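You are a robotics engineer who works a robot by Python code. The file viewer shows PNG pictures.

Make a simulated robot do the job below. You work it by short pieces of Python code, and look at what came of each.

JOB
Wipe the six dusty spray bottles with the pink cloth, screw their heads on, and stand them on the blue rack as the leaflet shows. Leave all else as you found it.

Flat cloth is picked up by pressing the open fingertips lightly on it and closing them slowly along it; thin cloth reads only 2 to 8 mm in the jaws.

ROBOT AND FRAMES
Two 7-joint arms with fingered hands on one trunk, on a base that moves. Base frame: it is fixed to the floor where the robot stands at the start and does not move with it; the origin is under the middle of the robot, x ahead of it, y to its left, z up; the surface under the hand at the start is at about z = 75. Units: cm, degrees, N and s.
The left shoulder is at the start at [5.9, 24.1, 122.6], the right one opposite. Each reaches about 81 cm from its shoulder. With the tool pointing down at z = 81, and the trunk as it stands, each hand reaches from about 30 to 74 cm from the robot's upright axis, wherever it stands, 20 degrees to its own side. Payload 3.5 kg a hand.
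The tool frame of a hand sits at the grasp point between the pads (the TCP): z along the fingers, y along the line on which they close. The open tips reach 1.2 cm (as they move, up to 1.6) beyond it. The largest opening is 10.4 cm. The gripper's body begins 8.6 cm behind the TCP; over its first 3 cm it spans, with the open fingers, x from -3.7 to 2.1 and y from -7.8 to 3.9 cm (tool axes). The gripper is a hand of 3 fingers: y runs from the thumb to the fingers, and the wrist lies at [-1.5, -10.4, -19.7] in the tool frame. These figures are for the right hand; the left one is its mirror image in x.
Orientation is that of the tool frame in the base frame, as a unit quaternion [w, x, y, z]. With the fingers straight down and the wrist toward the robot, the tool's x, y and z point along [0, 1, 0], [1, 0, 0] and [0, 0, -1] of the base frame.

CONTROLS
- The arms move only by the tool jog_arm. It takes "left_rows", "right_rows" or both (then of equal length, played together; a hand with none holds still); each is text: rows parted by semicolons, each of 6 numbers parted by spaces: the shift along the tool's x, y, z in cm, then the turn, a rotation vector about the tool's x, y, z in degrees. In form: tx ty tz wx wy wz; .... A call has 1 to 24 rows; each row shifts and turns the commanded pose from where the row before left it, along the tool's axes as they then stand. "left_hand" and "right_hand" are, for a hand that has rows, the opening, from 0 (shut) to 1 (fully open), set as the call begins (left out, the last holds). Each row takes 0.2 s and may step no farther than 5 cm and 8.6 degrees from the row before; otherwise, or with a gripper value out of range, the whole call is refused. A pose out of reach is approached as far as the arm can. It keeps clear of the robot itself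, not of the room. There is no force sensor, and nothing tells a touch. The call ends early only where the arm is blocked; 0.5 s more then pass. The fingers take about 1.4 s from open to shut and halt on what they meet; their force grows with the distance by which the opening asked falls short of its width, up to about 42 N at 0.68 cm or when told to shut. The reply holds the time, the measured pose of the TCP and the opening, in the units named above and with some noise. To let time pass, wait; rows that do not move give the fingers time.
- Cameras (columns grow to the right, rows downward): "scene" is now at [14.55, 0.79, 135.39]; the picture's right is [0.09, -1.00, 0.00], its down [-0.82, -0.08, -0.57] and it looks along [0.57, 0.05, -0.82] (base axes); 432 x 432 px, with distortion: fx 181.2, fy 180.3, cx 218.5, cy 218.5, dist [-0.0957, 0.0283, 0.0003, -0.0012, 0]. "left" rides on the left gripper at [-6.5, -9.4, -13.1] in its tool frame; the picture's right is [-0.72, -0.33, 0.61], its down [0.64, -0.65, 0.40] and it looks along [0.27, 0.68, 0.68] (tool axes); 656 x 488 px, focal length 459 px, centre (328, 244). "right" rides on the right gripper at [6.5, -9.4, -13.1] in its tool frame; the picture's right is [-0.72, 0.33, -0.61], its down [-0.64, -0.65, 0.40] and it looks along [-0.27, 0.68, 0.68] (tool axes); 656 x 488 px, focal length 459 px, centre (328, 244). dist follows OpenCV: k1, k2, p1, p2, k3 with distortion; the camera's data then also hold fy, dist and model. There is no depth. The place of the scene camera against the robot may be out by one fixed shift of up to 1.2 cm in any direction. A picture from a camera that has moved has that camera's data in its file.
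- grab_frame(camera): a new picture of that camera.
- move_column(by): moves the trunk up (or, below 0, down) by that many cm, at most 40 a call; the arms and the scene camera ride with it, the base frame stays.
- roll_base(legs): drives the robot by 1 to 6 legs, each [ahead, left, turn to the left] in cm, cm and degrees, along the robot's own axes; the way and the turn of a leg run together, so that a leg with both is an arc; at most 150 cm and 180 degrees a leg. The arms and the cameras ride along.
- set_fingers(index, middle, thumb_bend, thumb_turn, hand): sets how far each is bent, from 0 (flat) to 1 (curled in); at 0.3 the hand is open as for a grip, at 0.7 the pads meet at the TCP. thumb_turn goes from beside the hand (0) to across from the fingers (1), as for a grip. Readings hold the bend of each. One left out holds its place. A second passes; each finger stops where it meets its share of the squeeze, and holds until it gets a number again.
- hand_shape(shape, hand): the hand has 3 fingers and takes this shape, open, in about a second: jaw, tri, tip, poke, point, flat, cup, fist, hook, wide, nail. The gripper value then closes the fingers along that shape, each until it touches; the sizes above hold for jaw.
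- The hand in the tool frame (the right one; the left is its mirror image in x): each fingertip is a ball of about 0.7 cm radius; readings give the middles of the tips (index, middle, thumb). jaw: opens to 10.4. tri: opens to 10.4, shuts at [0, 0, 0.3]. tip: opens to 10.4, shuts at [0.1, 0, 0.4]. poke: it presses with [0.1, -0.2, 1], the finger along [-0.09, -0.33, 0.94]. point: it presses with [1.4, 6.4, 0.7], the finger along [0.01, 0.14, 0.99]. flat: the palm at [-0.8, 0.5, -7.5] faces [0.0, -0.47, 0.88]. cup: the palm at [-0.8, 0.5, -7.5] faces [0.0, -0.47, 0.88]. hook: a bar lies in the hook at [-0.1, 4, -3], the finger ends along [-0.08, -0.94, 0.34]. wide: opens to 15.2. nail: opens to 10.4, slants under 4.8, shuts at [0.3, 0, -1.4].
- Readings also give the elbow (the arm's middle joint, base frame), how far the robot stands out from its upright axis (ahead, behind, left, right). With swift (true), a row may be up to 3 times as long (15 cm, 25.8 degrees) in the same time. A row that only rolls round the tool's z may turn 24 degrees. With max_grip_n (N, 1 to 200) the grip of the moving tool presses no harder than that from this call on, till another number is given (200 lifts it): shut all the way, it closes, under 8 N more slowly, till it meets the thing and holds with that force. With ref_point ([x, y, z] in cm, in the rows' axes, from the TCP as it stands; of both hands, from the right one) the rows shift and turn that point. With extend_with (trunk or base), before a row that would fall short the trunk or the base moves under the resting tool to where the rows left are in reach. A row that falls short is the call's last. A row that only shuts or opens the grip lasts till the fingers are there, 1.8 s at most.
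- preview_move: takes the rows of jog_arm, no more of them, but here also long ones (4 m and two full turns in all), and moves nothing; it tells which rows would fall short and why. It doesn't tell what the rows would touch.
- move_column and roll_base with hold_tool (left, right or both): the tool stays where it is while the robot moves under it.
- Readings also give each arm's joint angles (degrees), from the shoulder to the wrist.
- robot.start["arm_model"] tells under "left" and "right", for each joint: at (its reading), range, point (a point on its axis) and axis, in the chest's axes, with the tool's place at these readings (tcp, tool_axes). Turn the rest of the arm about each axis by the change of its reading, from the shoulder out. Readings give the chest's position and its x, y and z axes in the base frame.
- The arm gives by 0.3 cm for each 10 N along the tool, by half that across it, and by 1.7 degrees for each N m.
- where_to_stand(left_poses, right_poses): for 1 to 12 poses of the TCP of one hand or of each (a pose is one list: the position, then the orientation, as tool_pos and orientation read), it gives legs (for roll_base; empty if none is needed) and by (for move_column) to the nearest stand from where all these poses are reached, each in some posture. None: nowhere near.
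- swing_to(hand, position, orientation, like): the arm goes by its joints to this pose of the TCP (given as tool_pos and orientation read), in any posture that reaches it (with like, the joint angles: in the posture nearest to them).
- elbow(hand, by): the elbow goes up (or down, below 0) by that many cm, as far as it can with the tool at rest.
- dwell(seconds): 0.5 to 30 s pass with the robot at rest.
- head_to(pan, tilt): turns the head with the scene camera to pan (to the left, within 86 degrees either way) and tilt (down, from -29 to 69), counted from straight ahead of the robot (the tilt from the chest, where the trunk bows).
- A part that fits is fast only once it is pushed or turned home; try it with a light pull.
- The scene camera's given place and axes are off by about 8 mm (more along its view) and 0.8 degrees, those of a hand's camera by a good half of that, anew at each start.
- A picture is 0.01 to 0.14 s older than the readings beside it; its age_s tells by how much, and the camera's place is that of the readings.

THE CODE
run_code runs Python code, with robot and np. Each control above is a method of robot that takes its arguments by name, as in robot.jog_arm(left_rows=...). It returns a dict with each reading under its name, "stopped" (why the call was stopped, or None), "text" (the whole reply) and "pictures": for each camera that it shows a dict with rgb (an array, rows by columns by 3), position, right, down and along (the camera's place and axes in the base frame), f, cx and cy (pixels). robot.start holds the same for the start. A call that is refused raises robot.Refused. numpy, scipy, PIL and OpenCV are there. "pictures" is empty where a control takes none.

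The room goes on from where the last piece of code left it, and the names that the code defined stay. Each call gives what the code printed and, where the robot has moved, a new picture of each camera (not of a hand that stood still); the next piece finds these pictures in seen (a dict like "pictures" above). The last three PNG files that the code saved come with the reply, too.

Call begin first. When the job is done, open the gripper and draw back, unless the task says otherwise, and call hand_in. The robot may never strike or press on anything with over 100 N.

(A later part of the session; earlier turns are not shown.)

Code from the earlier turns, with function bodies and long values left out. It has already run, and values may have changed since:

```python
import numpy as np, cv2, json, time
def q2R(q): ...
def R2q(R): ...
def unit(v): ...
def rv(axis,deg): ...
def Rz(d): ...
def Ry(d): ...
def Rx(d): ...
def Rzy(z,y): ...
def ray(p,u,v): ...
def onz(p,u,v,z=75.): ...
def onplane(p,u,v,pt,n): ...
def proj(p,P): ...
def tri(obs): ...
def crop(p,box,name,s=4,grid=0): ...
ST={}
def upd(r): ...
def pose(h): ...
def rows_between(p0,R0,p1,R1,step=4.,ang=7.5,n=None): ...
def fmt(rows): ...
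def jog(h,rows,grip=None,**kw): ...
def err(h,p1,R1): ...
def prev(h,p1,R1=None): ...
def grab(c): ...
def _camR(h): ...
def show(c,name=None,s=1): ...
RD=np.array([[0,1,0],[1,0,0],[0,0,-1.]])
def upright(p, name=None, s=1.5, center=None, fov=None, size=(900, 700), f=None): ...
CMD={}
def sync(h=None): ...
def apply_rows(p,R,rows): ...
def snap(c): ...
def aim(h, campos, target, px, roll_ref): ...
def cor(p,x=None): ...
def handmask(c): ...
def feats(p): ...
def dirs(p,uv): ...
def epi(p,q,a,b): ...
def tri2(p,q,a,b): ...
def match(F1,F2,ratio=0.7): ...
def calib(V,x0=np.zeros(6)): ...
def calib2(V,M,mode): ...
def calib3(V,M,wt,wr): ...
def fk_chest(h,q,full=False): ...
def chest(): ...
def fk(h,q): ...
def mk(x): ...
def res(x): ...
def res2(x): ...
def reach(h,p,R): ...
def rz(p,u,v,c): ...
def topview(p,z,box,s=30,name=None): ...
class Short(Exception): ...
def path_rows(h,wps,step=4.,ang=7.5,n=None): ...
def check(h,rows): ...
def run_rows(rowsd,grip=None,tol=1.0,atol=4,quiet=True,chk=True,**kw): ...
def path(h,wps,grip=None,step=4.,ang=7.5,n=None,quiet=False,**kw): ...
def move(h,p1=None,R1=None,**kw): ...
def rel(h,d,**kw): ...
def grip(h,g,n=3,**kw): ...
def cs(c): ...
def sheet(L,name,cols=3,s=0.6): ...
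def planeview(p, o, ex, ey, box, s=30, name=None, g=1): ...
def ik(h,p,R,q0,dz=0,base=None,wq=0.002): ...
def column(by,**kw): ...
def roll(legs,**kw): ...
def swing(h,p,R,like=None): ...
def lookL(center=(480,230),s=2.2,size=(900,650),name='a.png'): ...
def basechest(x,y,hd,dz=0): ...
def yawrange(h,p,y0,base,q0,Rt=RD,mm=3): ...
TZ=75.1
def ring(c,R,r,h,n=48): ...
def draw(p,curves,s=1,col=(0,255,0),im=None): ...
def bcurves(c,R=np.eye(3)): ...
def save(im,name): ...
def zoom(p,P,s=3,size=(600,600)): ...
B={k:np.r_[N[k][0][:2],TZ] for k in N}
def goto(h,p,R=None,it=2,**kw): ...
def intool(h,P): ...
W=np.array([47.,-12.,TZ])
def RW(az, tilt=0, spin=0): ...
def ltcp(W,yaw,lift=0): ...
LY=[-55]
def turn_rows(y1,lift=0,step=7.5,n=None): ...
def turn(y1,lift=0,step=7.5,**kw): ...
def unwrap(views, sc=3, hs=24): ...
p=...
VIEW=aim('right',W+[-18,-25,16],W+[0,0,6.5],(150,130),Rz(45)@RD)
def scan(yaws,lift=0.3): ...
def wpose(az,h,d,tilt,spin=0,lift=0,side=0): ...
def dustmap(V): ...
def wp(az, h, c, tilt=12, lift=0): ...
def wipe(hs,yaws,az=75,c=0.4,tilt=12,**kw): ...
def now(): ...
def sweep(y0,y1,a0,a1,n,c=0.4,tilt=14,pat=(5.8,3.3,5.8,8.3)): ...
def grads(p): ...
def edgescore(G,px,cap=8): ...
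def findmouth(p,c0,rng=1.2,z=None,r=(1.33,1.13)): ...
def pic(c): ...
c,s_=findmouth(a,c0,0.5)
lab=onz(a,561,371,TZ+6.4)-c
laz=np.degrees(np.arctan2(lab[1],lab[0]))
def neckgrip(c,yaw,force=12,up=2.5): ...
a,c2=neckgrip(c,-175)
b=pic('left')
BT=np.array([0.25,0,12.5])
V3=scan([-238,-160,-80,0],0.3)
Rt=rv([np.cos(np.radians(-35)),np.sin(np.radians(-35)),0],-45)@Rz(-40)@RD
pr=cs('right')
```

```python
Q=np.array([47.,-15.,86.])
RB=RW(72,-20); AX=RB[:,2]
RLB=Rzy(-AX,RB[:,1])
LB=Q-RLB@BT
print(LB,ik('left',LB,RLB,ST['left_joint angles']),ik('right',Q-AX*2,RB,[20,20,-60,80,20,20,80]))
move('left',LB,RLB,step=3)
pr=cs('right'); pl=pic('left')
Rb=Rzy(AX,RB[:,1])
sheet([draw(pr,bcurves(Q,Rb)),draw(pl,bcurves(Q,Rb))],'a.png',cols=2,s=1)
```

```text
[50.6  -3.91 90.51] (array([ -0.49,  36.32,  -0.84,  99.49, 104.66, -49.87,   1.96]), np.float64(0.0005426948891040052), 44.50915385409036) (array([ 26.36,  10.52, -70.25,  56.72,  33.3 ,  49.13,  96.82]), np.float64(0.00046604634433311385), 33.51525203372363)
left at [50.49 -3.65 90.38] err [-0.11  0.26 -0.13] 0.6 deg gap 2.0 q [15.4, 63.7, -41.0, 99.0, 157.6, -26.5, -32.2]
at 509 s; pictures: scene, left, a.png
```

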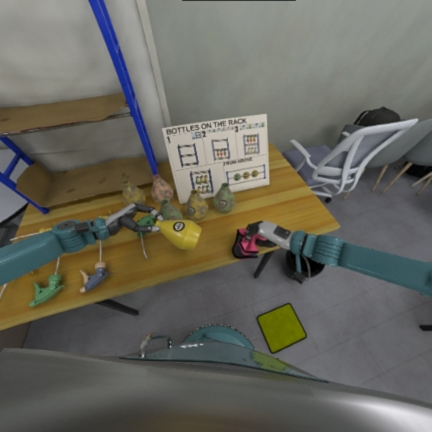

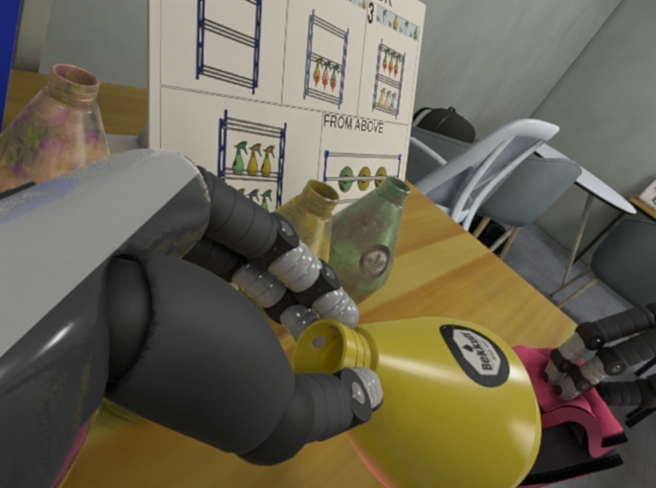

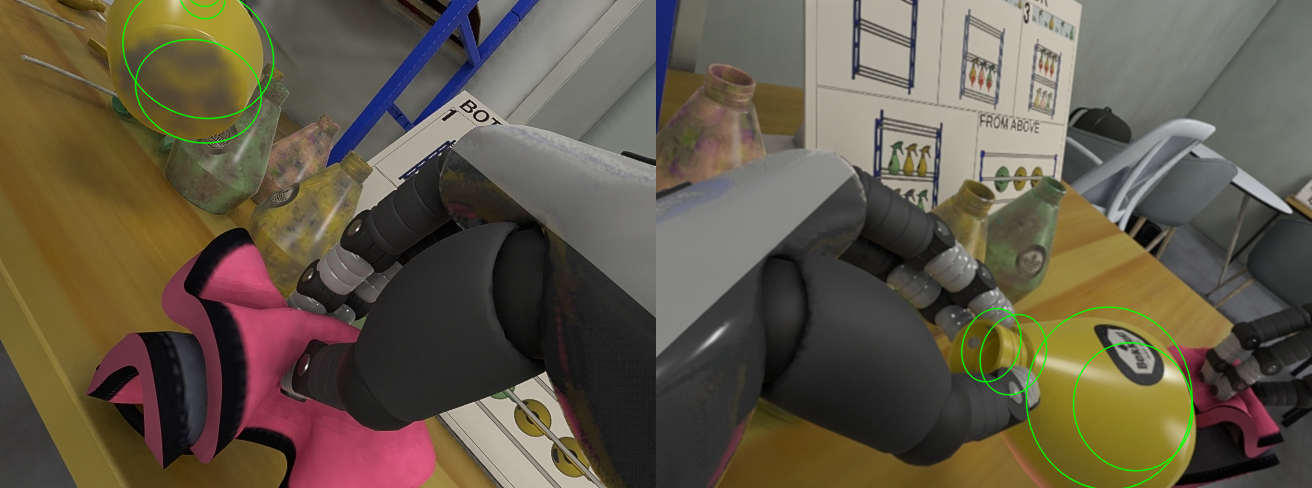

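```python
bef=zoom(pr,Q,s=3,size=(440,440))
path('right',[(Q-AX*9,RB)],quiet=True); sync()
def bstrokes(d,n,amp=1.8,ax=1.0):
    pts=[(Q-AX*d+RB[:,1]*amp*[1,0,-1,0][i%4]+RB[:,0]*(0.3+ax*np.sin(2*np.pi*i/n)),RB) for i in range(n)]
    run_rows({'right':path_rows('right',pts,n=1)[0]})
    print('t',ST['time'],'Rerr',pose('right')[0]-CMD['right'][0],'L',ST['left_finger_gap'],ST['left_fingertips'],'R',ST['right_finger_gap'])
move('right',Q-AX*2.5,RB,step=2)
l1=pic('left')
bstrokes(2.5,24)
l2=pic('left')
move('right',Q-AX*8,RB,quiet=True); move('right',*VIEW,quiet=True)
pr=cs('right')
sheet([draw(l1,bcurves(Q,Rb)),draw(l2,bcurves(Q,Rb)),bef,zoom(pr,Q,s=3,size=(440,440))],'a.png',cols=2,s=1); print(now())
```

```text
right at [ 46.38 -17.28  85.12] err [ 0.11 -0.05 -0.03] 0.3 deg gap 0.02 q [35.1, 12.9, -89.0, 57.1, 55.0, 55.7, 88.8]
t 526.4 Rerr [-0.02  0.04  0.2 ] L 1.93 [[-0.59, 1.5, 0.37], [1.23, 1.96, 0.43], [0.08, -1.53, 0.22]] R 0.02
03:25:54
at 534 s; pictures: scene, a.png
```

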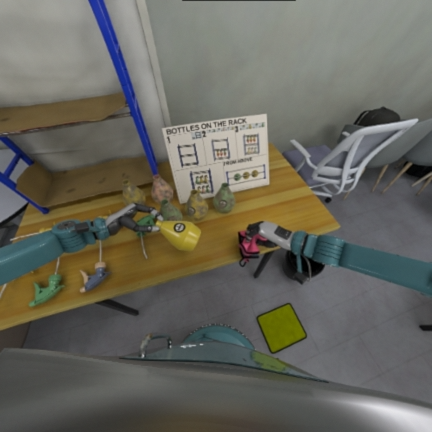

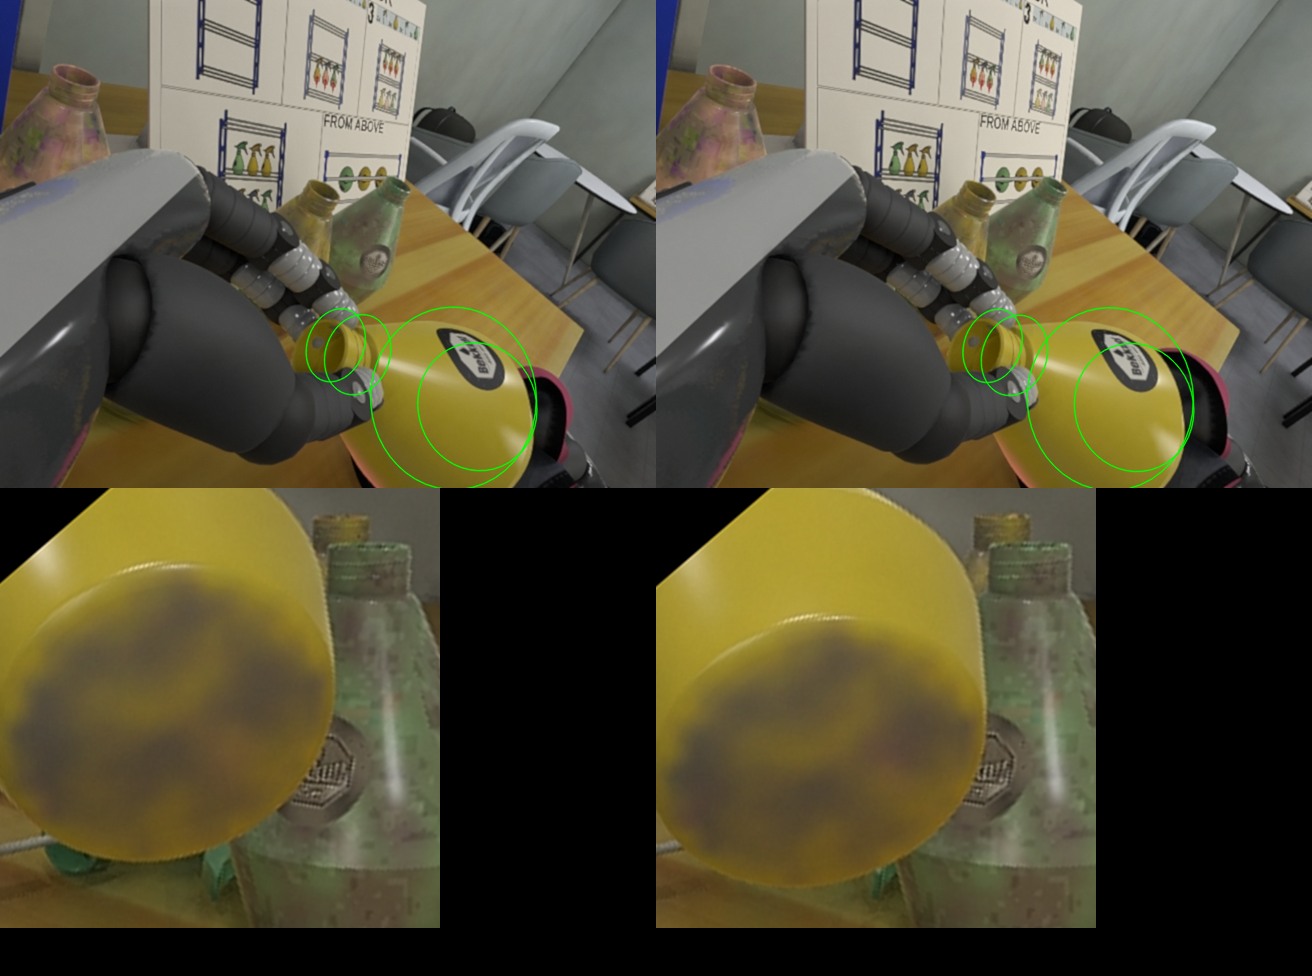

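```python
def fitbase(p,guess_off=(0,0),rng=2.5):
    # bottle pivots about the neck in the left grip; fit base circle
    tp,tR=pose('left'); nk=tp+tR@[0.25,0,0.3]
    g=grads(p); G=(np.ascontiguousarray(g[...,0]),np.ascontiguousarray(g[...,1]))
    def geo(a,b,L):
        z=unit(tR@[a,b,12.2]); Rb=Rzy(-z,tR[:,1]); return nk+z*L,Rb
    def sc(a,b,L):
        q,Rb=geo(a,b,L); return edgescore(G,proj(p,ring(q,Rb,3.4,0)),cap=4)
    best=max((sc(a,b,12.2),a,b) for a in np.arange(-rng,rng+.01,0.1) for b in np.arange(-rng,rng+.01,0.1))
    print('base fit',best)
    return geo(best[1],best[2],12.2)
Q2,Rb2=fitbase(pr); print(Q2)
save(draw(pr,bcurves(Q2,Rb2),s=2)[:500,:800],'a.png')
```

```text
base fit (np.float64(3.9287545154211267), np.float64(1.2000000000000033), np.float64(-0.4999999999999982))
[ 46.42 -14.34  84.71]
at 534 s; pictures: a.png
```

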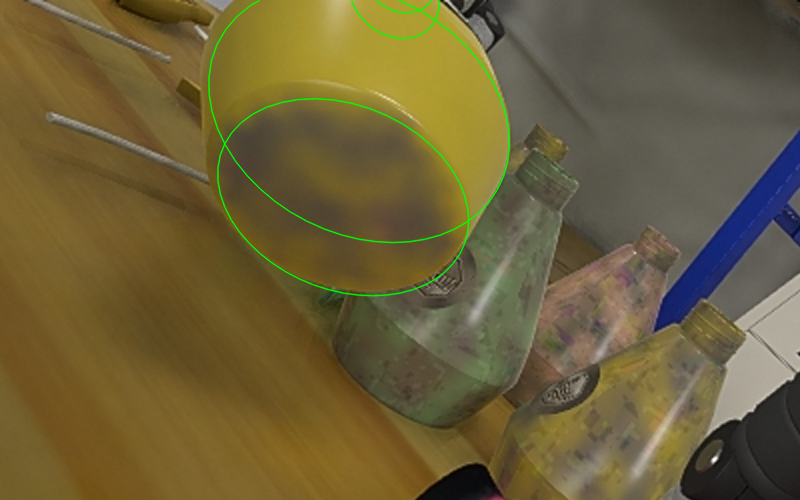

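```python
Qo,RBo,AXo=Q.copy(),RB.copy(),AX.copy()
AX=Rb2[:,2]; Q=Q2-AX*0.15; RB=Rzy(AX,RBo[:,1])
grip('left',0.0,n=2,max_grip_n=18)
path('right',[(Q-AX*9,RB)],quiet=True); sync()
move('right',Q-AX*1.75+RB[:,0]*0.3,RB,step=1.5)
l1=pic('left')
bstrokes(1.75,24,amp=1.3,ax=0.3)
l2=pic('left')
move('right',Q-AX*8,RB,quiet=True); move('right',*VIEW,quiet=True)
pr=cs('right')
sheet([draw(l1,bcurves(Q,Rb2)),draw(l2,bcurves(Q,Rb2)),bef,zoom(pr,Q,s=3,size=(440,440))],'a.png',cols=2,s=1); print(now())
```

```text
left gap 1.78 tips [[-0.43, 1.44, 0.28], [1.14, 1.79, 0.44], [-0.12, -1.52, 0.22]] bend [0.66, 0.62, 0.63, 1.0]
right at [ 45.71 -16.28  84.06] err [-0.05 -0.22 -0.1 ] 1.9 deg gap 0.02 q [32.1, 4.0, -89.6, 42.8, 55.3, 66.2, 95.5]
t 551.5 Rerr [-0.25 -0.15 -0.01] L 1.72 [[-0.55, 1.25, 0.38], [0.98, 1.73, 0.37], [-0.06, -1.5, 0.22]] R 0.02
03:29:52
at 559 s; pictures: scene, left, a.png
```

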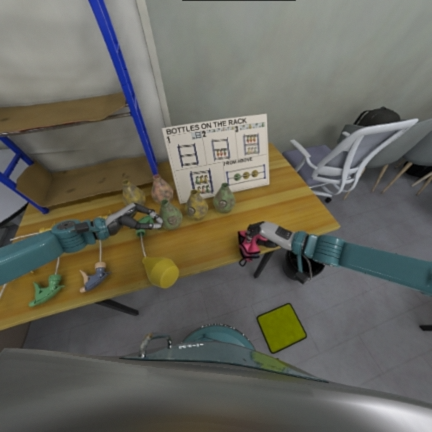

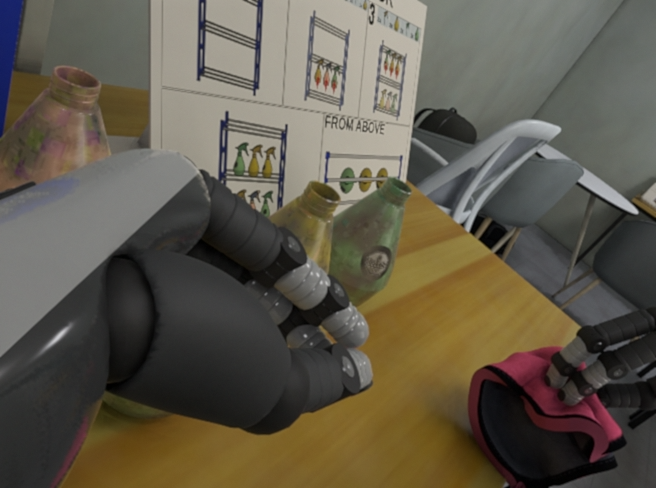

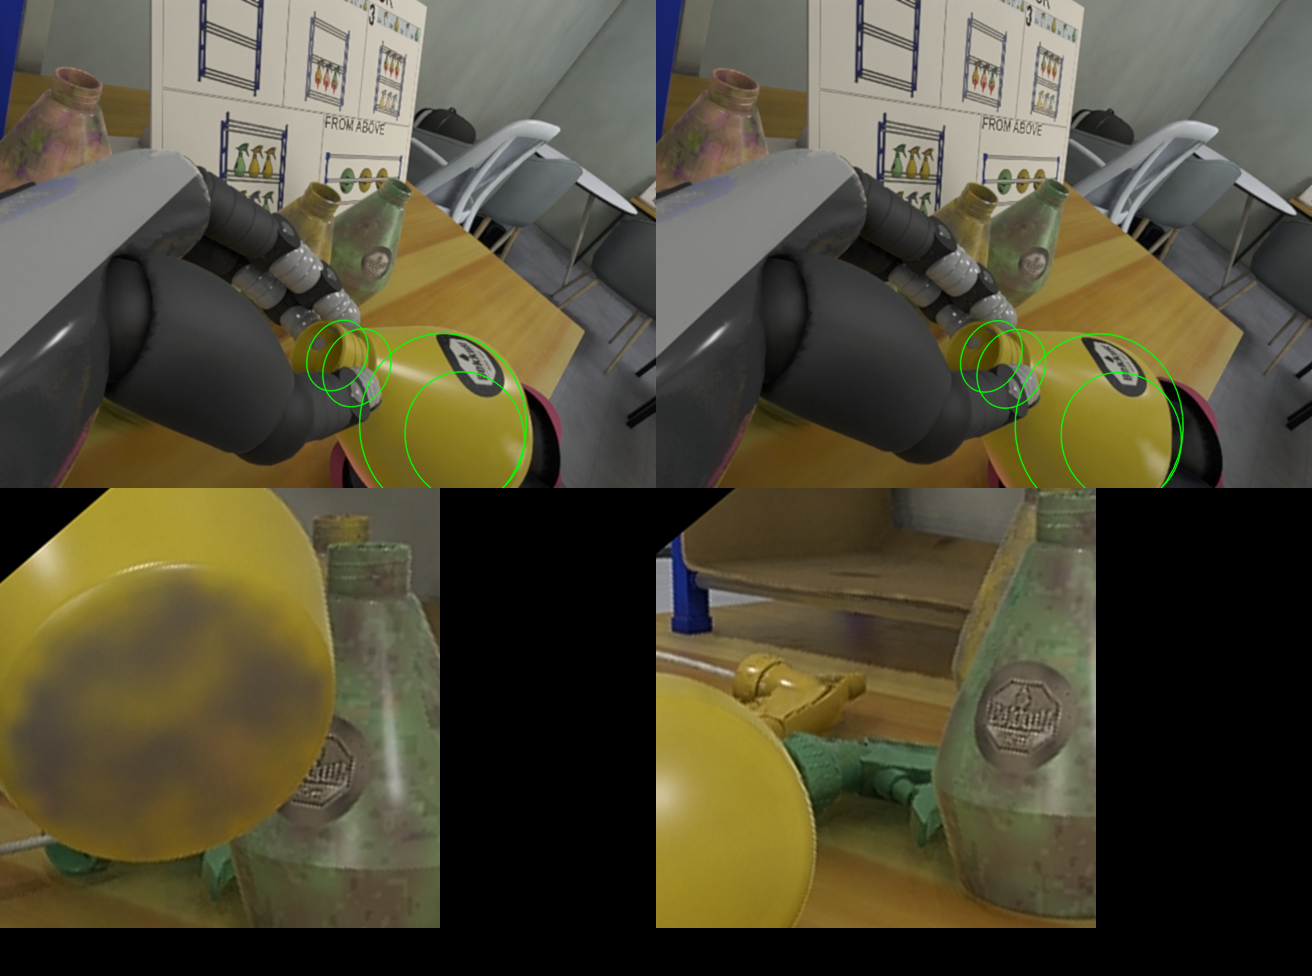

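```python
ps=pic('scene'); pr2=pic('right')
save(draw(pr2,[np.array([[38.58-0.128*k,-5.1+k,75.1] for k in range(-20,30)])],s=1.5),'a.png')
crop(ps,(110,220,220,310),'b.png',s=8,grid=10)
save(pr['rgb'],'c.png')
```

```text
at 563 s; pictures: a.png, b.png, c.png
```

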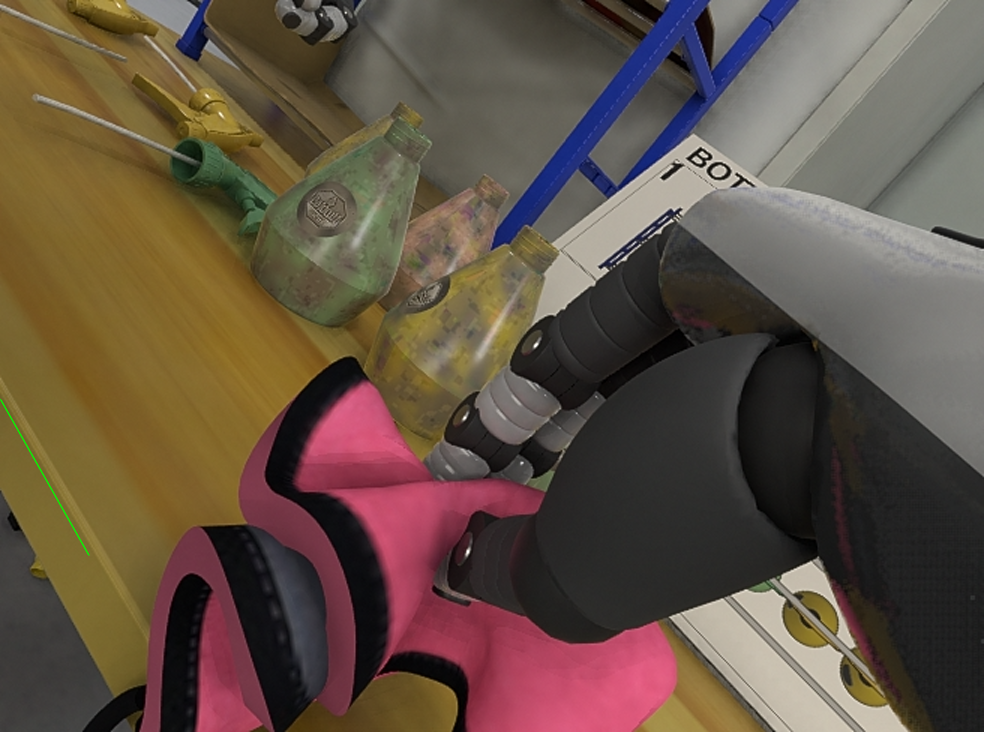

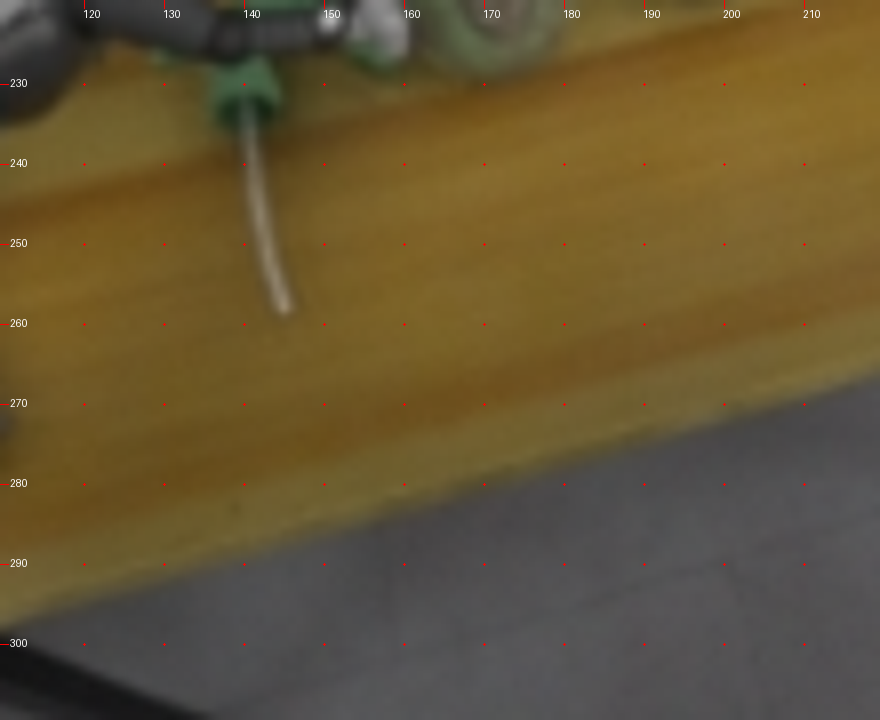

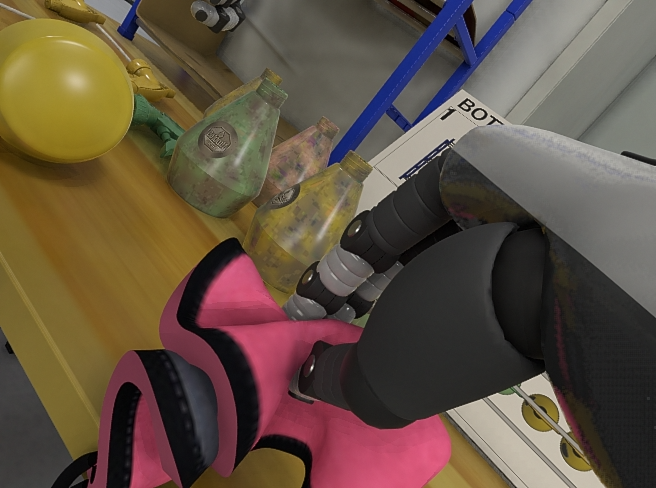

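```python
upd(robot.dwell(seconds=2))
ps=pic('scene'); pr2=pic('right')
crop(ps,(0,180,432,400),'a.png',s=3.5,grid=20)
print(onz(pr2,25,380,4))
print(ST['trunk travel left (down, up)'])
Rd=Rzy([0,-0.467*0,-1],[1,0,0])
for z in (12,10,8,6,4):
    for tilt in (0,28):
        R=Ry(tilt)@RD
        try:
            r=robot.where_to_stand(left_poses=[[15,30,z]+R2q(R)]); print(z,tilt,r['text'])
        except Exception as e: print(z,tilt,e)
```

```text
[83.49 29.91  4.  ]
[-32.1, 43.3]
12 0 legs: None
by: None
12 28 legs: None
by: None
10 0 legs: None
by: None
10 28 legs: None
by: None
8 0 legs: None
by: None
8 28 legs: None
by: None
6 0 legs: None
by: None
6 28 legs: None
by: None
4 0 legs: None
by: None
4 28 legs: None
by: None
at 565 s; pictures: scene, a.png
```

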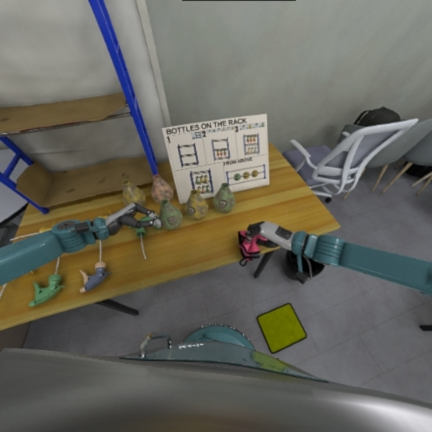

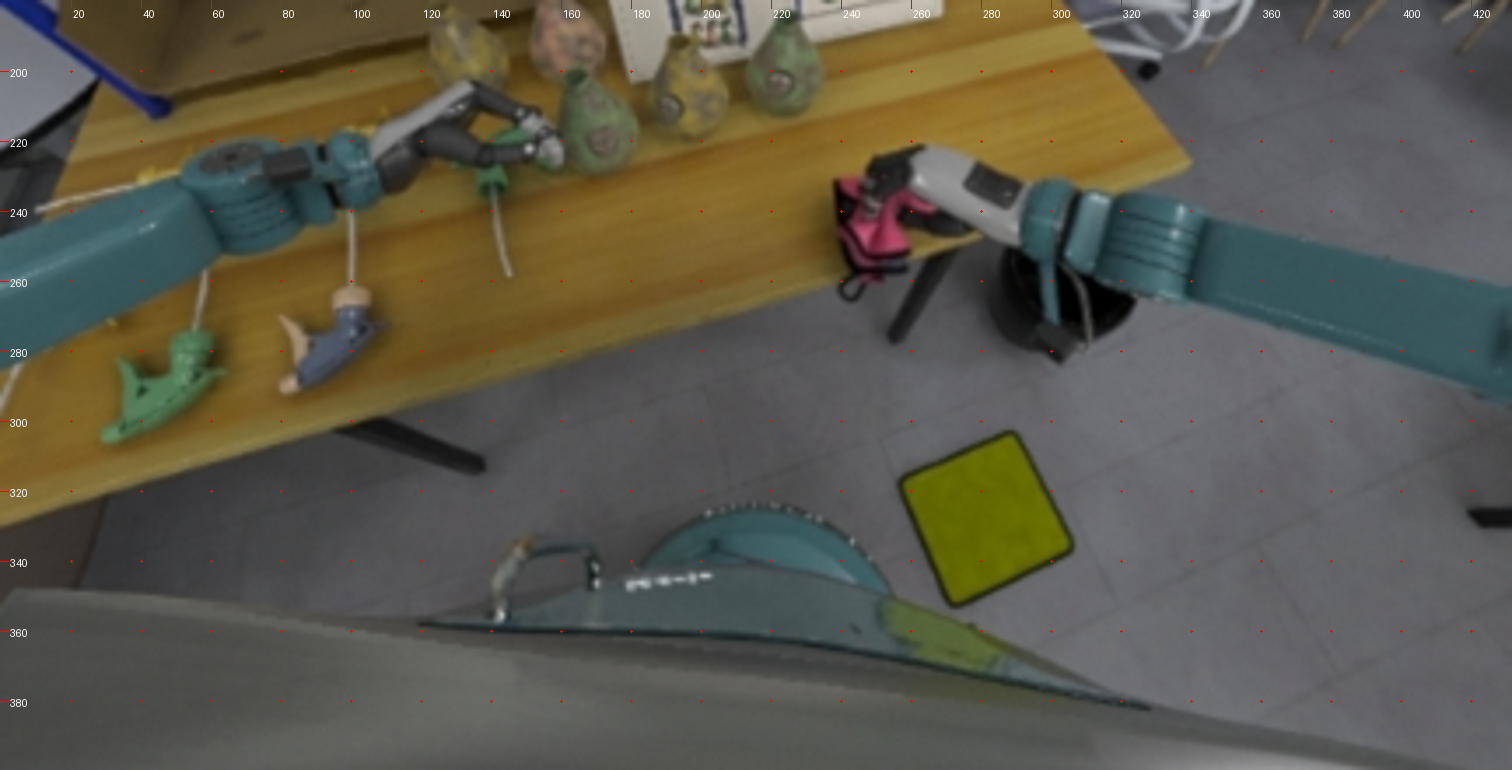

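```python
crop(pr2,(0,320,120,440),'c.png',s=5,grid=20)
move('left',[44,10,98],Rz(-30)@RD,grip=1.0)
p,R=aim('left',[12,38,80],[75,15,0],(480,200),Rz(-20)@RD)
print(p,R[:,2],ik('left',p,R,ST['left_joint angles']))
for z in (30,24,20,16,14):
    best=None
    for xy in ([15,24],[25,30],[20,40]):
        R=Ry(28)@RD
        r=robot.where_to_stand(left_poses=[xy+[z]+R2q(R)]); print(z,xy,r['text'].replace('\n',' '))
print(now())
```

```text
Traceback (most recent call last):
  File "code64", line 3, in <module>
    move('left',[44,10,98],Rz(-30)@RD,grip=1.0)
    ~~~~^^^^^^^^^^^^^^^^^^^^^^^^^^^^^^^^^^^^^^^
Short: chunk 0: left hand would fall short: row 10 (row 10: joint 4 at its end (1 is at the shoulder); short by 1.1 cm and 5.0 degrees; the last pose is in reach with the trunk moved by 5.0 cm; with extend_with the robot looks for a place from which the rows are in reach)
left fingertips at the last pose, as now bent (base frame): [[43.7, 9.5, 97.9], [45.0, 10.9, 97.8], [44.6, 9.9, 98.2]]
at 565 s; pictures: scene, c.png
```

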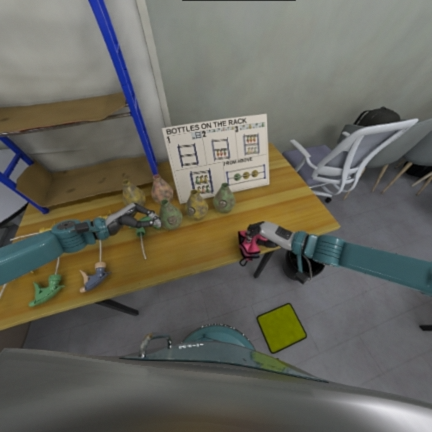

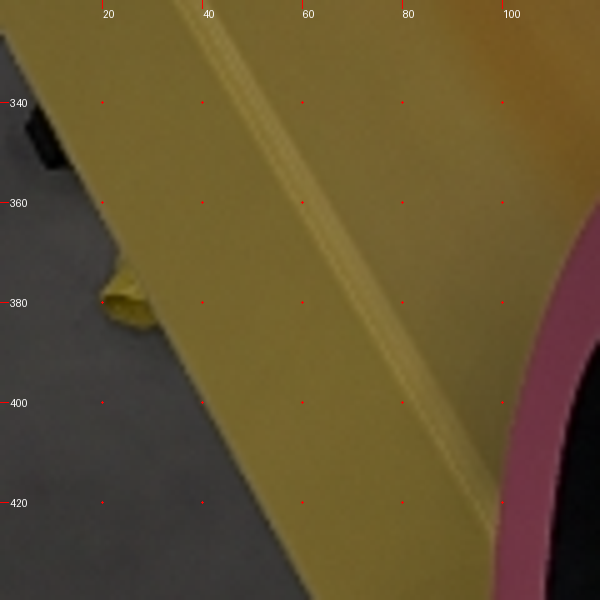

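```python
for z in (30,22,18,15,13):
    for xy in ([12,24],[25,30]):
        R=Ry(28)@RD
        r=robot.where_to_stand(left_poses=[xy+[z]+R2q(R)]); print(z,xy,r['text'].replace('\n',' '))
for cp in ([18,22,74],[20,30,76],[16,30,72]):
    p,R=aim('left',cp,[80,25,5],(480,200),Rz(-20)@RD)
    print(p,R[:,2],ik('left',p,R,ST['left_joint angles']))
print(now())
```

```text
30 [12, 24] legs: [] by: -30.0
30 [25, 30] legs: [] by: -30.0
22 [12, 24] legs: [[-15.0, 15.0, 0.0]] by: -30.0
22 [25, 30] legs: [[-7.5, 22.5, 0.0]] by: -30.0
18 [12, 24] legs: [[-15.0, 15.0, 0.0]] by: -30.0
18 [25, 30] legs: [[-7.5, 22.5, 0.0]] by: -30.0
15 [12, 24] legs: [[-15.0, 15.0, 0.0]] by: -30.0
15 [25, 30] legs: [[-7.5, 22.5, 0.0]] by: -30.0
13 [12, 24] legs: None by: None
13 [25, 30] legs: None by: None
[29.57 29.35 63.3 ] [ 0.1   0.21 -0.97] (array([-44.18,  51.3 , -18.22,  90.7 , 111.81,  29.48, -62.98]), np.float64(0.0015037504052399639), 21.81753291821878)
[31.6  35.97 64.52] [ 0.08  0.14 -0.99] (array([-33.99,  15.64,  39.44,  80.08,  83.77, -33.27, -79.85]), np.float64(0.0008085053303450348), 32.01221392721594)
[28.24 35.98 61.2 ] [ 0.14  0.14 -0.98] (array([ -25.35,    6.92,   53.48,   68.31,   89.4 ,  -43.73, -104.29]), np.float64(0.0007149830389757906), 29.91878017027274)
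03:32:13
at 565 s; pictures: scene
```

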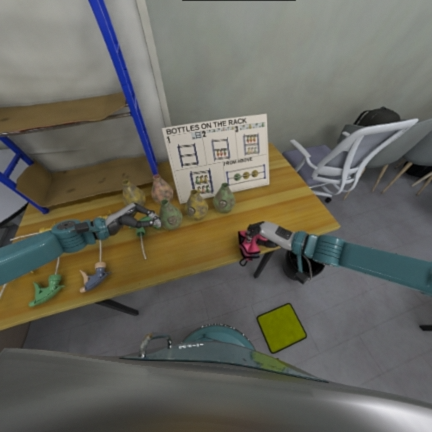

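```python
del B['y3']
W=np.array([49.,-12.,TZ])
VIEW=aim('right',W+[-18,-25,16],W+[0,0,6.5],(150,130),Rz(45)@RD)
move('left',[52,-3,96],Rz(-30)@RD,grip=0.55)
def hover(k,yaw):
    R=Rz(yaw)@RD
    move('left',B[k]+[0,0,17.5],R,grip=0.55,quiet=True)
    a=cs('left'); c,s_=findmouth(a,B[k],0.8); print(k,c,c-B[k],s_); B[k]=c
    return a
a0=hover('g1',-30)
a,c2=neckgrip(B['g1'],-30)
b=pic('left')
sheet([draw(a0,bcurves(B['g1'])),draw(b,bcurves(c2))],'a.png',cols=2,s=1); print(now())
```

```text
left at [52.19 -2.99 96.04] err [0.19 0.01 0.04] 0.5 deg gap 5.63 q [72.1, 65.0, -77.2, 130.2, 45.9, -66.6, 56.3]
g1 [60.91 -5.13 75.1 ] [-0.04 -0.06  0.  ] 15.522460410822983
neck in tool [0.22 0.1  0.12] 14.922011674564152
left gap 1.6 tips [[-0.72, 1.15, 0.39], [1.16, 1.44, 0.44], [-0.02, -2.06, 0.37]] bend [0.67, 0.65, 0.6, 1.0]
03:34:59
at 575 s; pictures: scene, left, a.png
```

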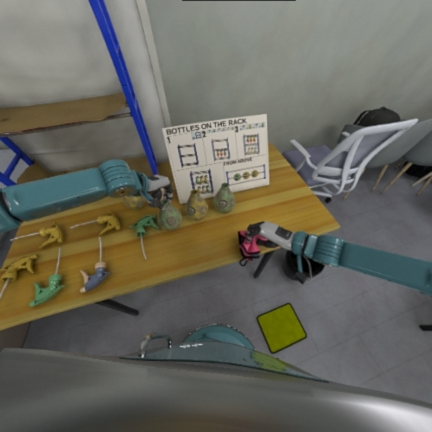

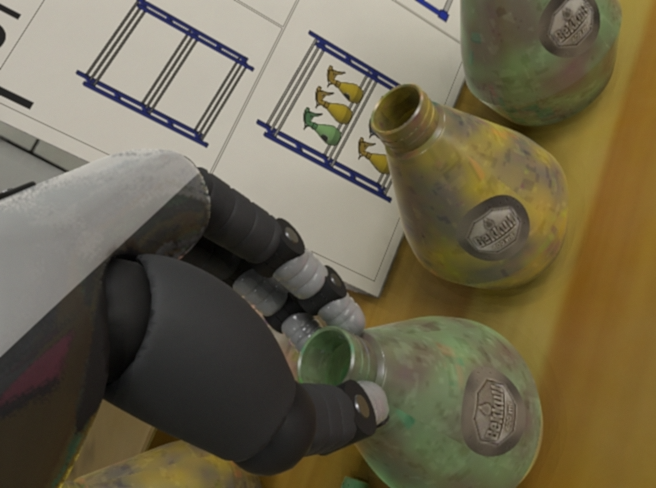

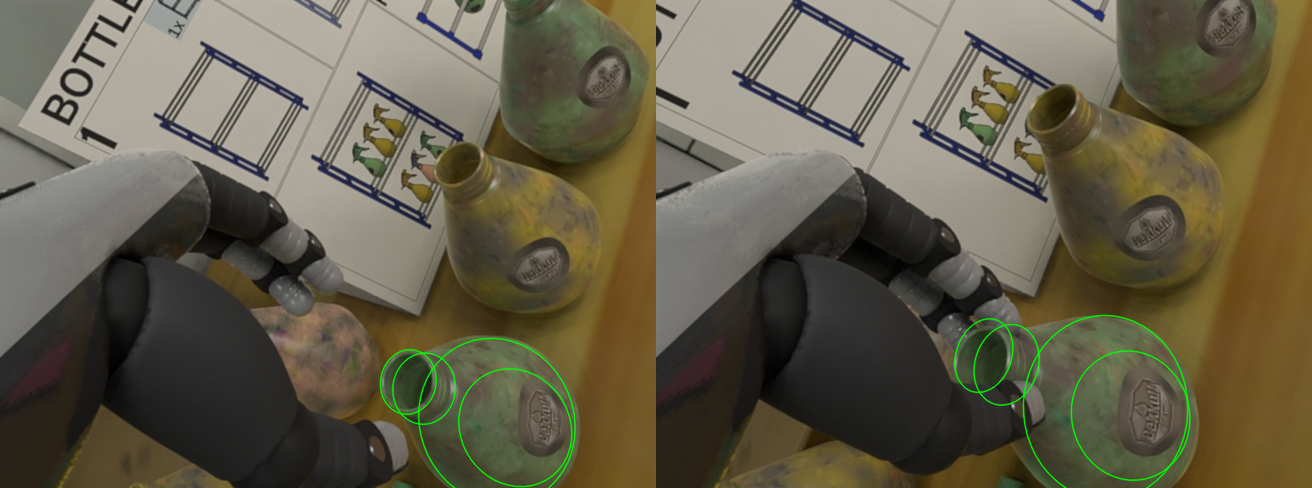

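```python
def toW(lift=2.0,yaw=-10):
    p,R=CMD['left']
    path('left',[(p+[0,0,lift],R),ltcp(W,yaw,lift),ltcp(W,yaw,0.4)],step=2.5,quiet=True); LY[0]=yaw
    sync('left'); turn(yaw,0.0)
def half(y0=-10,y1=-220,n=96,az=80,first=True):
    if first:
        move('right',*wp(az,8.3,5,14),quiet=True); sync('right')
    move('right',*wp(az,8.3,0.4,14),step=2,quiet=True)
    sweep(y0,y1,az,az,n)
    move('right',*wp(az,8.3,7,14),quiet=True,step=3)
toW()
half()
b=pic('left'); save(draw(b,bcurves(W)),'a.png'); print(now())
```

```text
t 589.2 Rerr [ 0.04 -0.16  0.06] Lerr [ 0.16 -0.02  0.09] L 1.49 [[-0.7, 1.01, 0.42], [1.03, 1.44, 0.39], [-0.07, -1.99, 0.27]] R 0.02 [[0.55, 0.25, 0.33], [-0.7, 1.38, 0.71], [-1.34, -0.81, 0.13]]
t 595.4 Rerr [-0.04 -0.1   0.13] Lerr [-0.01 -0.08  0.13] L 1.4 [[-0.6, 0.81, 0.43], [1.15, 1.32, 0.56], [-0.13, -1.99, 0.24]] R 0.02 [[0.55, 0.25, 0.33], [-0.7, 1.38, 0.71], [-1.34, -0.81, 0.13]]
t 600.7 Rerr [ 0.15 -0.16  0.2 ] Lerr [ 0.08 -0.19  0.27] L 1.34 [[-0.57, 0.66, 0.27], [1.15, 1.32, 0.56], [-0.09, -1.88, 0.32]] R 0.02 [[0.55, 0.25, 0.33], [-0.7, 1.38, 0.71], [-1.29, -0.75, 0.02]]
t 606.6 Rerr [-0.03 -0.32  0.02] Lerr [-0.02 -0.2   0.51] L 0.9 [[-0.61, 0.48, 0.44], [1.04, 1.17, 0.54], [-0.44, -1.85, 0.28]] R 0.02 [[0.55, 0.25, 0.33], [-0.7, 1.38, 0.71], [-1.29, -0.75, 0.02]]
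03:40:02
at 609 s; pictures: scene, right, left, a.png
```

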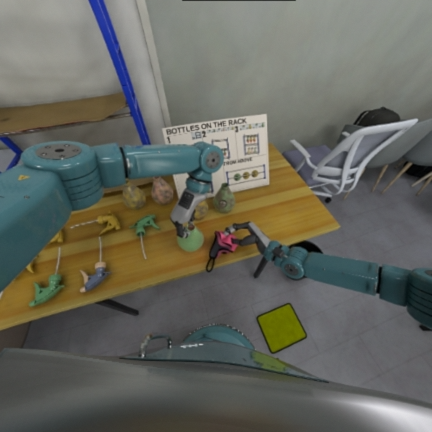

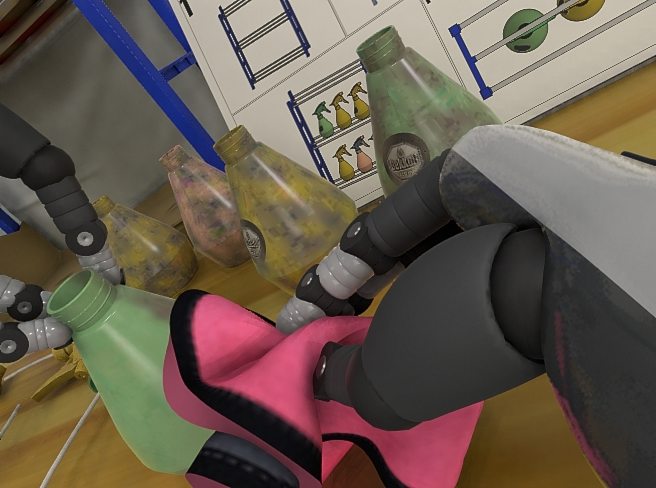

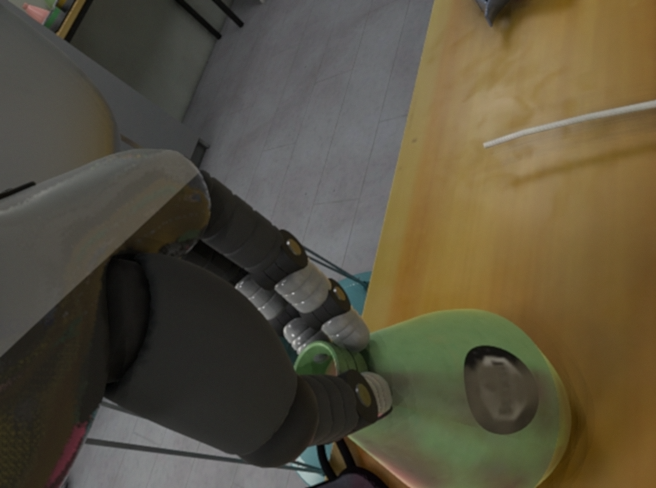

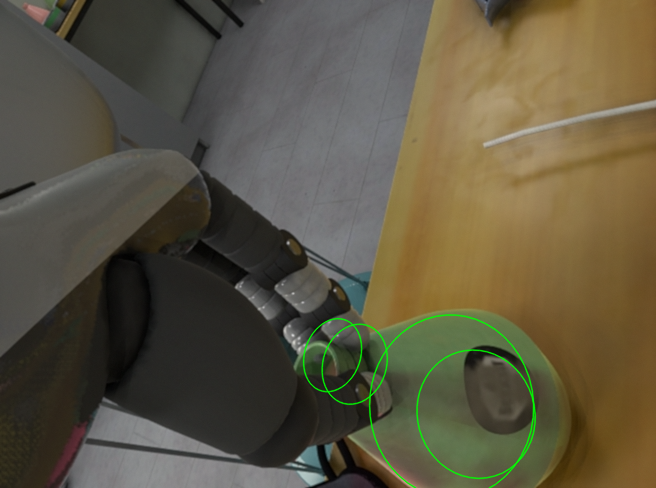

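```python
def release(up=3.0):
    grip('left',0.3,n=2); 
    run_rows({'left':[[0]*6]*3+[[0,0,-up/3,0,0,0]]*3},{'left':0.7},chk=False)
release(4)
a=cs('left'); save(draw(a,bcurves(W)),'a.png'); print(now(),ST['right_fingertips'])
```

```text
left gap 3.27 tips [[-0.54, 2.32, 0.45], [1.12, 2.33, 0.41], [-0.01, -2.38, 0.27]] bend [0.58, 0.58, 0.57, 1.0]
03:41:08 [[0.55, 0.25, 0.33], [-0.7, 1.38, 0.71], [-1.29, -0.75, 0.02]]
at 613 s; pictures: scene, left, a.png
```

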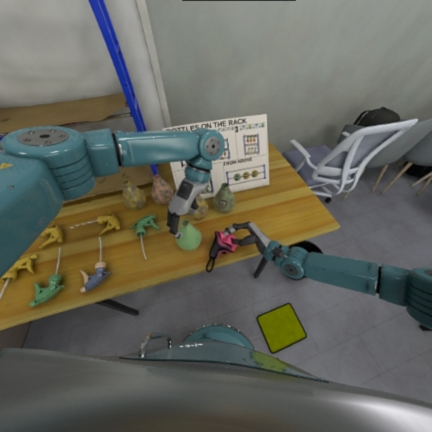

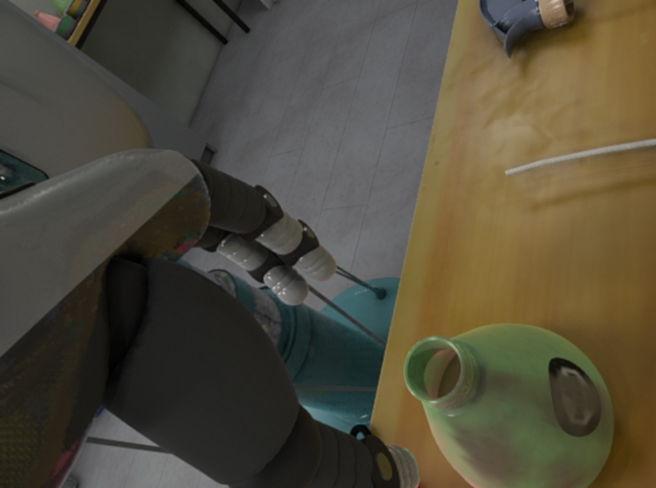

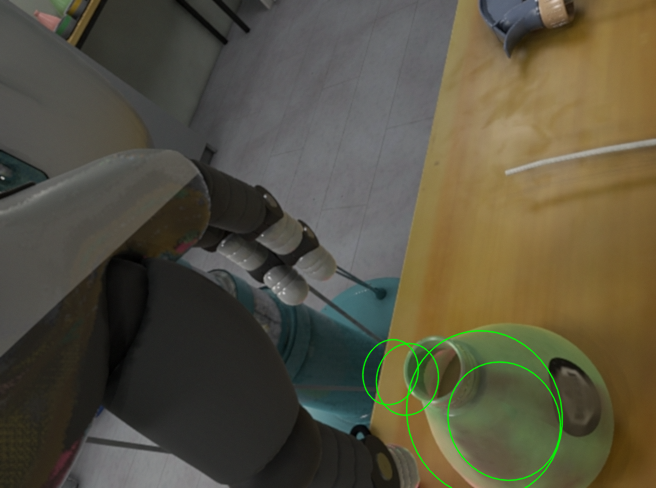

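```python
def findwide(p,c0,rng=3.0):
    g=grads(p); G=(np.ascontiguousarray(g[...,0]),np.ascontiguousarray(g[...,1]))
    rings=[ring([0,0,0],np.eye(3),rr,0,32) for rr in (1.33,1.13)]
    hm=handmask(p['cam']) if p['cam']!='scene' else None
    best=(0,)
    for a in np.arange(-rng,rng+.01,0.12):
        for b in np.arange(-rng,rng+.01,0.12):
            P=[c0[0]+a,c0[1]+b,TZ+12.9]; u=proj(p,P)
            if not(340<u[0]<640 and 20<u[1]<470): continue
            s=sum(edgescore(G,proj(p,rg+P)) for rg in rings)
            if s>best[0]: best=(s,P)
    return findmouth(p,best[1],0.2)
c,s_=findwide(a,W); print(c,s_)
def spinback(c,y1=-10,h=17.0):
    y0=LY[0]; n=int(np.ceil(abs(y1-y0)/8.4))
    p0=CMD['left'][0]; p1=c+[0,0,h]
    path('left',[(p0+(p1-p0)*min(1,(i+1)/4),Rz(y0+(y1-y0)*(i+1)/n)@RD) for i in range(n)],n=1,quiet=True); LY[0]=y1
def conegrip(c,yaw,h=10.6,force=16):
    global BT
    R=Rz(yaw)@RD
    a=cs('left'); c,s_=findmouth(a,c,0.6); print('mouth',c,s_)
    if s_<8: save(draw(a,bcurves(c)),'a.png'); raise Short('mouth not found')
    CMD['left']=pose('left')
    BT=np.array([0.2,0,h]); move('left',c-R@BT,R,step=2,quiet=True)
    grip('left',0.0,n=5,max_grip_n=force); LY[0]=yaw
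    print('bottle in tool',intool('left',c))
    return a,c
spinback(c)
a,c=conegrip(c,-10)
b=pic('left'); pr=pic('right')
sheet([draw(a,bcurves(c)),draw(b,bcurves(c)),pr],'a.png',cols=2,s=1); print(now())
```

```text
[ 50.86 -11.36  75.1 ] 15.74870054856153
mouth [ 51.22 -11.4   75.1 ] 15.678030774956373
left gap 3.31 tips [[-0.64, 2.17, 0.4], [1.18, 2.24, 0.41], [0.02, -2.66, 0.37]] bend [0.58, 0.58, 0.56, 1.0]
bottle in tool [ 0.17  0.01 10.57]
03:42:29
at 624 s; pictures: scene, left, a.png
```

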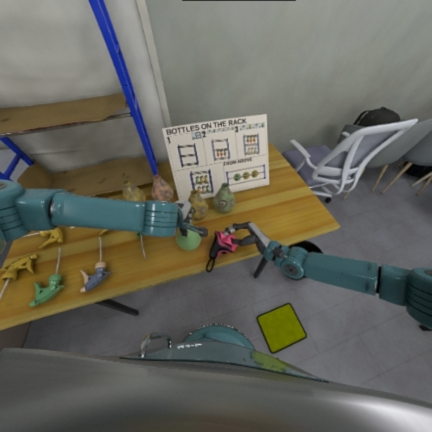

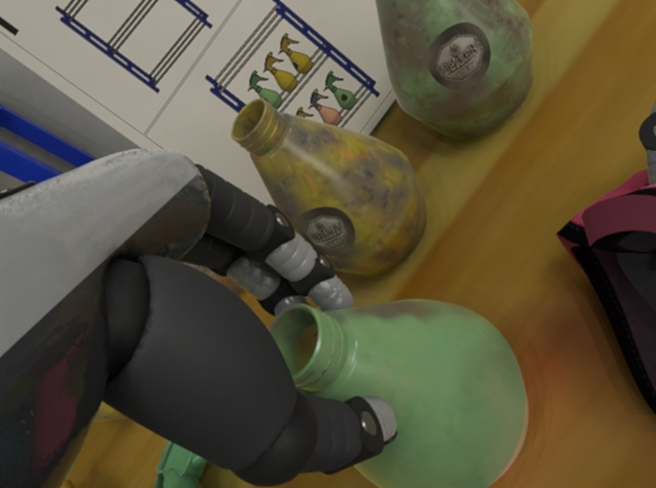

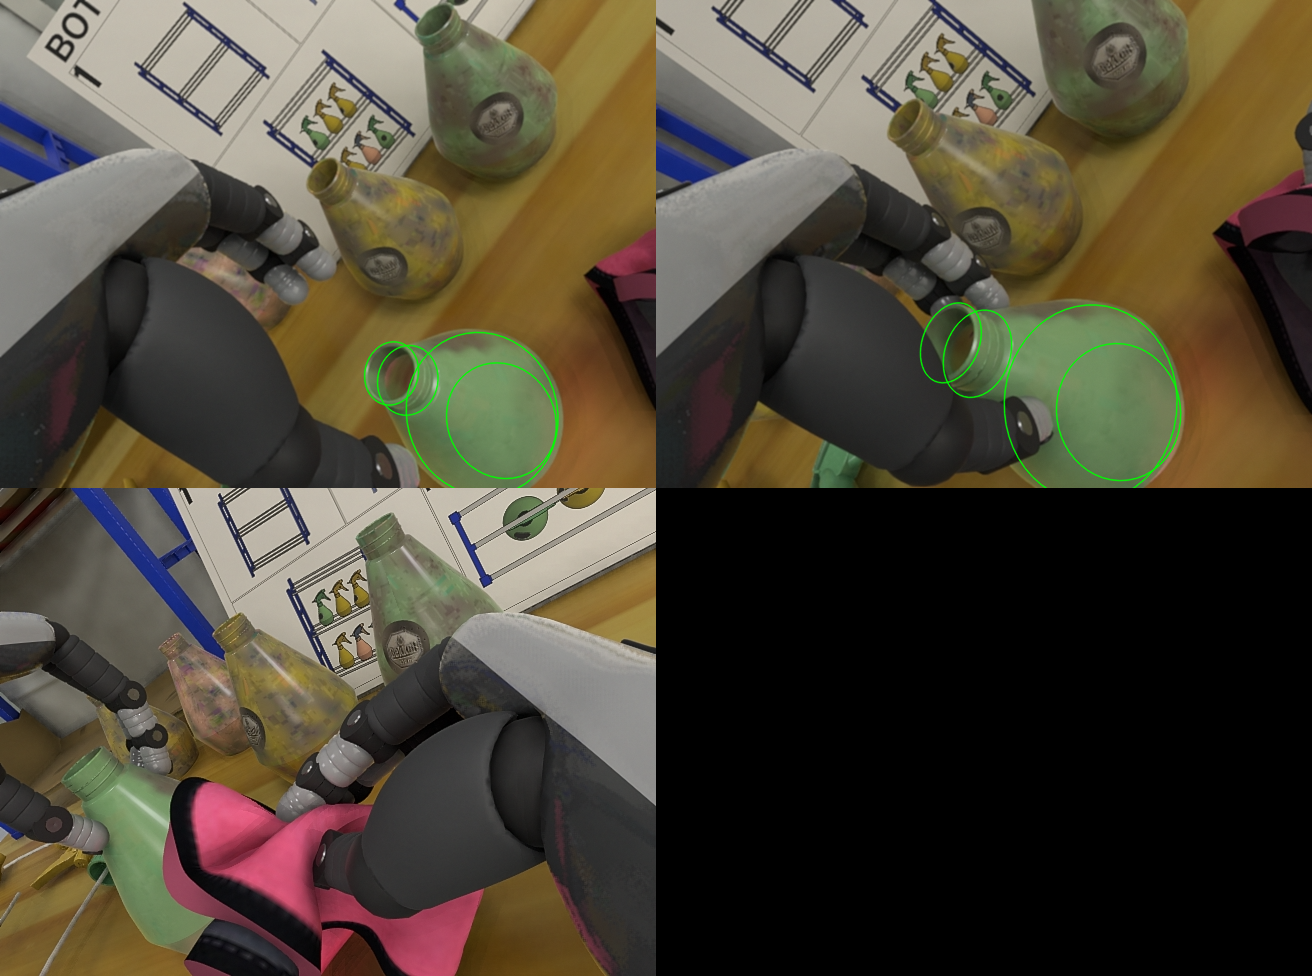

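```python
def half(y0=-10,y1=-220,n=96,az=80,first=True,c=0.45):
    if first:
        move('right',*wp(az,7.6,5,14),quiet=True); sync('right')
    move('right',*wp(az,7.6,c,14),step=2,quiet=True)
    sweep(y0,y1,az,az,n,c=c,pat=(5.4,3.2,5.4,7.6))
    move('right',*wp(az,7.6,7,14),quiet=True,step=3)
path('left',[ltcp(W,-10,0.25),ltcp(W,-10,0.0)],quiet=True,step=1.2)
half(-10,-200,84,first=False)
b=pic('left'); pr=pic('right'); sheet([draw(b,bcurves(W)),pr],'a.png',cols=2,s=1); print(now())
```

```text
t 632.2 Rerr [-0.09 -0.23  0.2 ] Lerr [-0.03 -0.05 -0.02] L 3.21 [[-0.6, 2.11, 0.43], [1.18, 2.21, 0.46], [-0.01, -2.82, 0.27]] R 0.02 [[0.55, 0.25, 0.33], [-0.7, 1.38, 0.71], [-1.29, -0.75, 0.02]]
t 637.6 Rerr [-0.05 -0.16  0.04] Lerr [0.01 0.12 0.07] L 3.25 [[-0.6, 2.11, 0.43], [1.18, 2.21, 0.46], [-0.11, -2.78, 0.24]] R 0.02 [[0.55, 0.25, 0.33], [-0.7, 1.38, 0.71], [-1.29, -0.75, 0.02]]
t 643.5 Rerr [ 0.05 -0.1   0.22] Lerr [0.05 0.09 0.15] L 3.25 [[-0.6, 2.11, 0.43], [1.1, 2.15, 0.41], [-0.2, -2.82, 0.25]] R 0.02 [[0.73, 0.23, 0.27], [-0.7, 1.38, 0.71], [-1.29, -0.75, 0.02]]
t 647.1 Rerr [ 0.01 -0.15 -0.12] Lerr [0.12 0.25 0.18] L 3.35 [[-0.6, 2.11, 0.43], [1.02, 2.18, 0.43], [-0.2, -2.82, 0.25]] R 0.02 [[0.73, 0.23, 0.27], [-0.7, 1.38, 0.71], [-1.29, -0.75, 0.02]]
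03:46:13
at 650 s; pictures: scene, right, left, a.png
```

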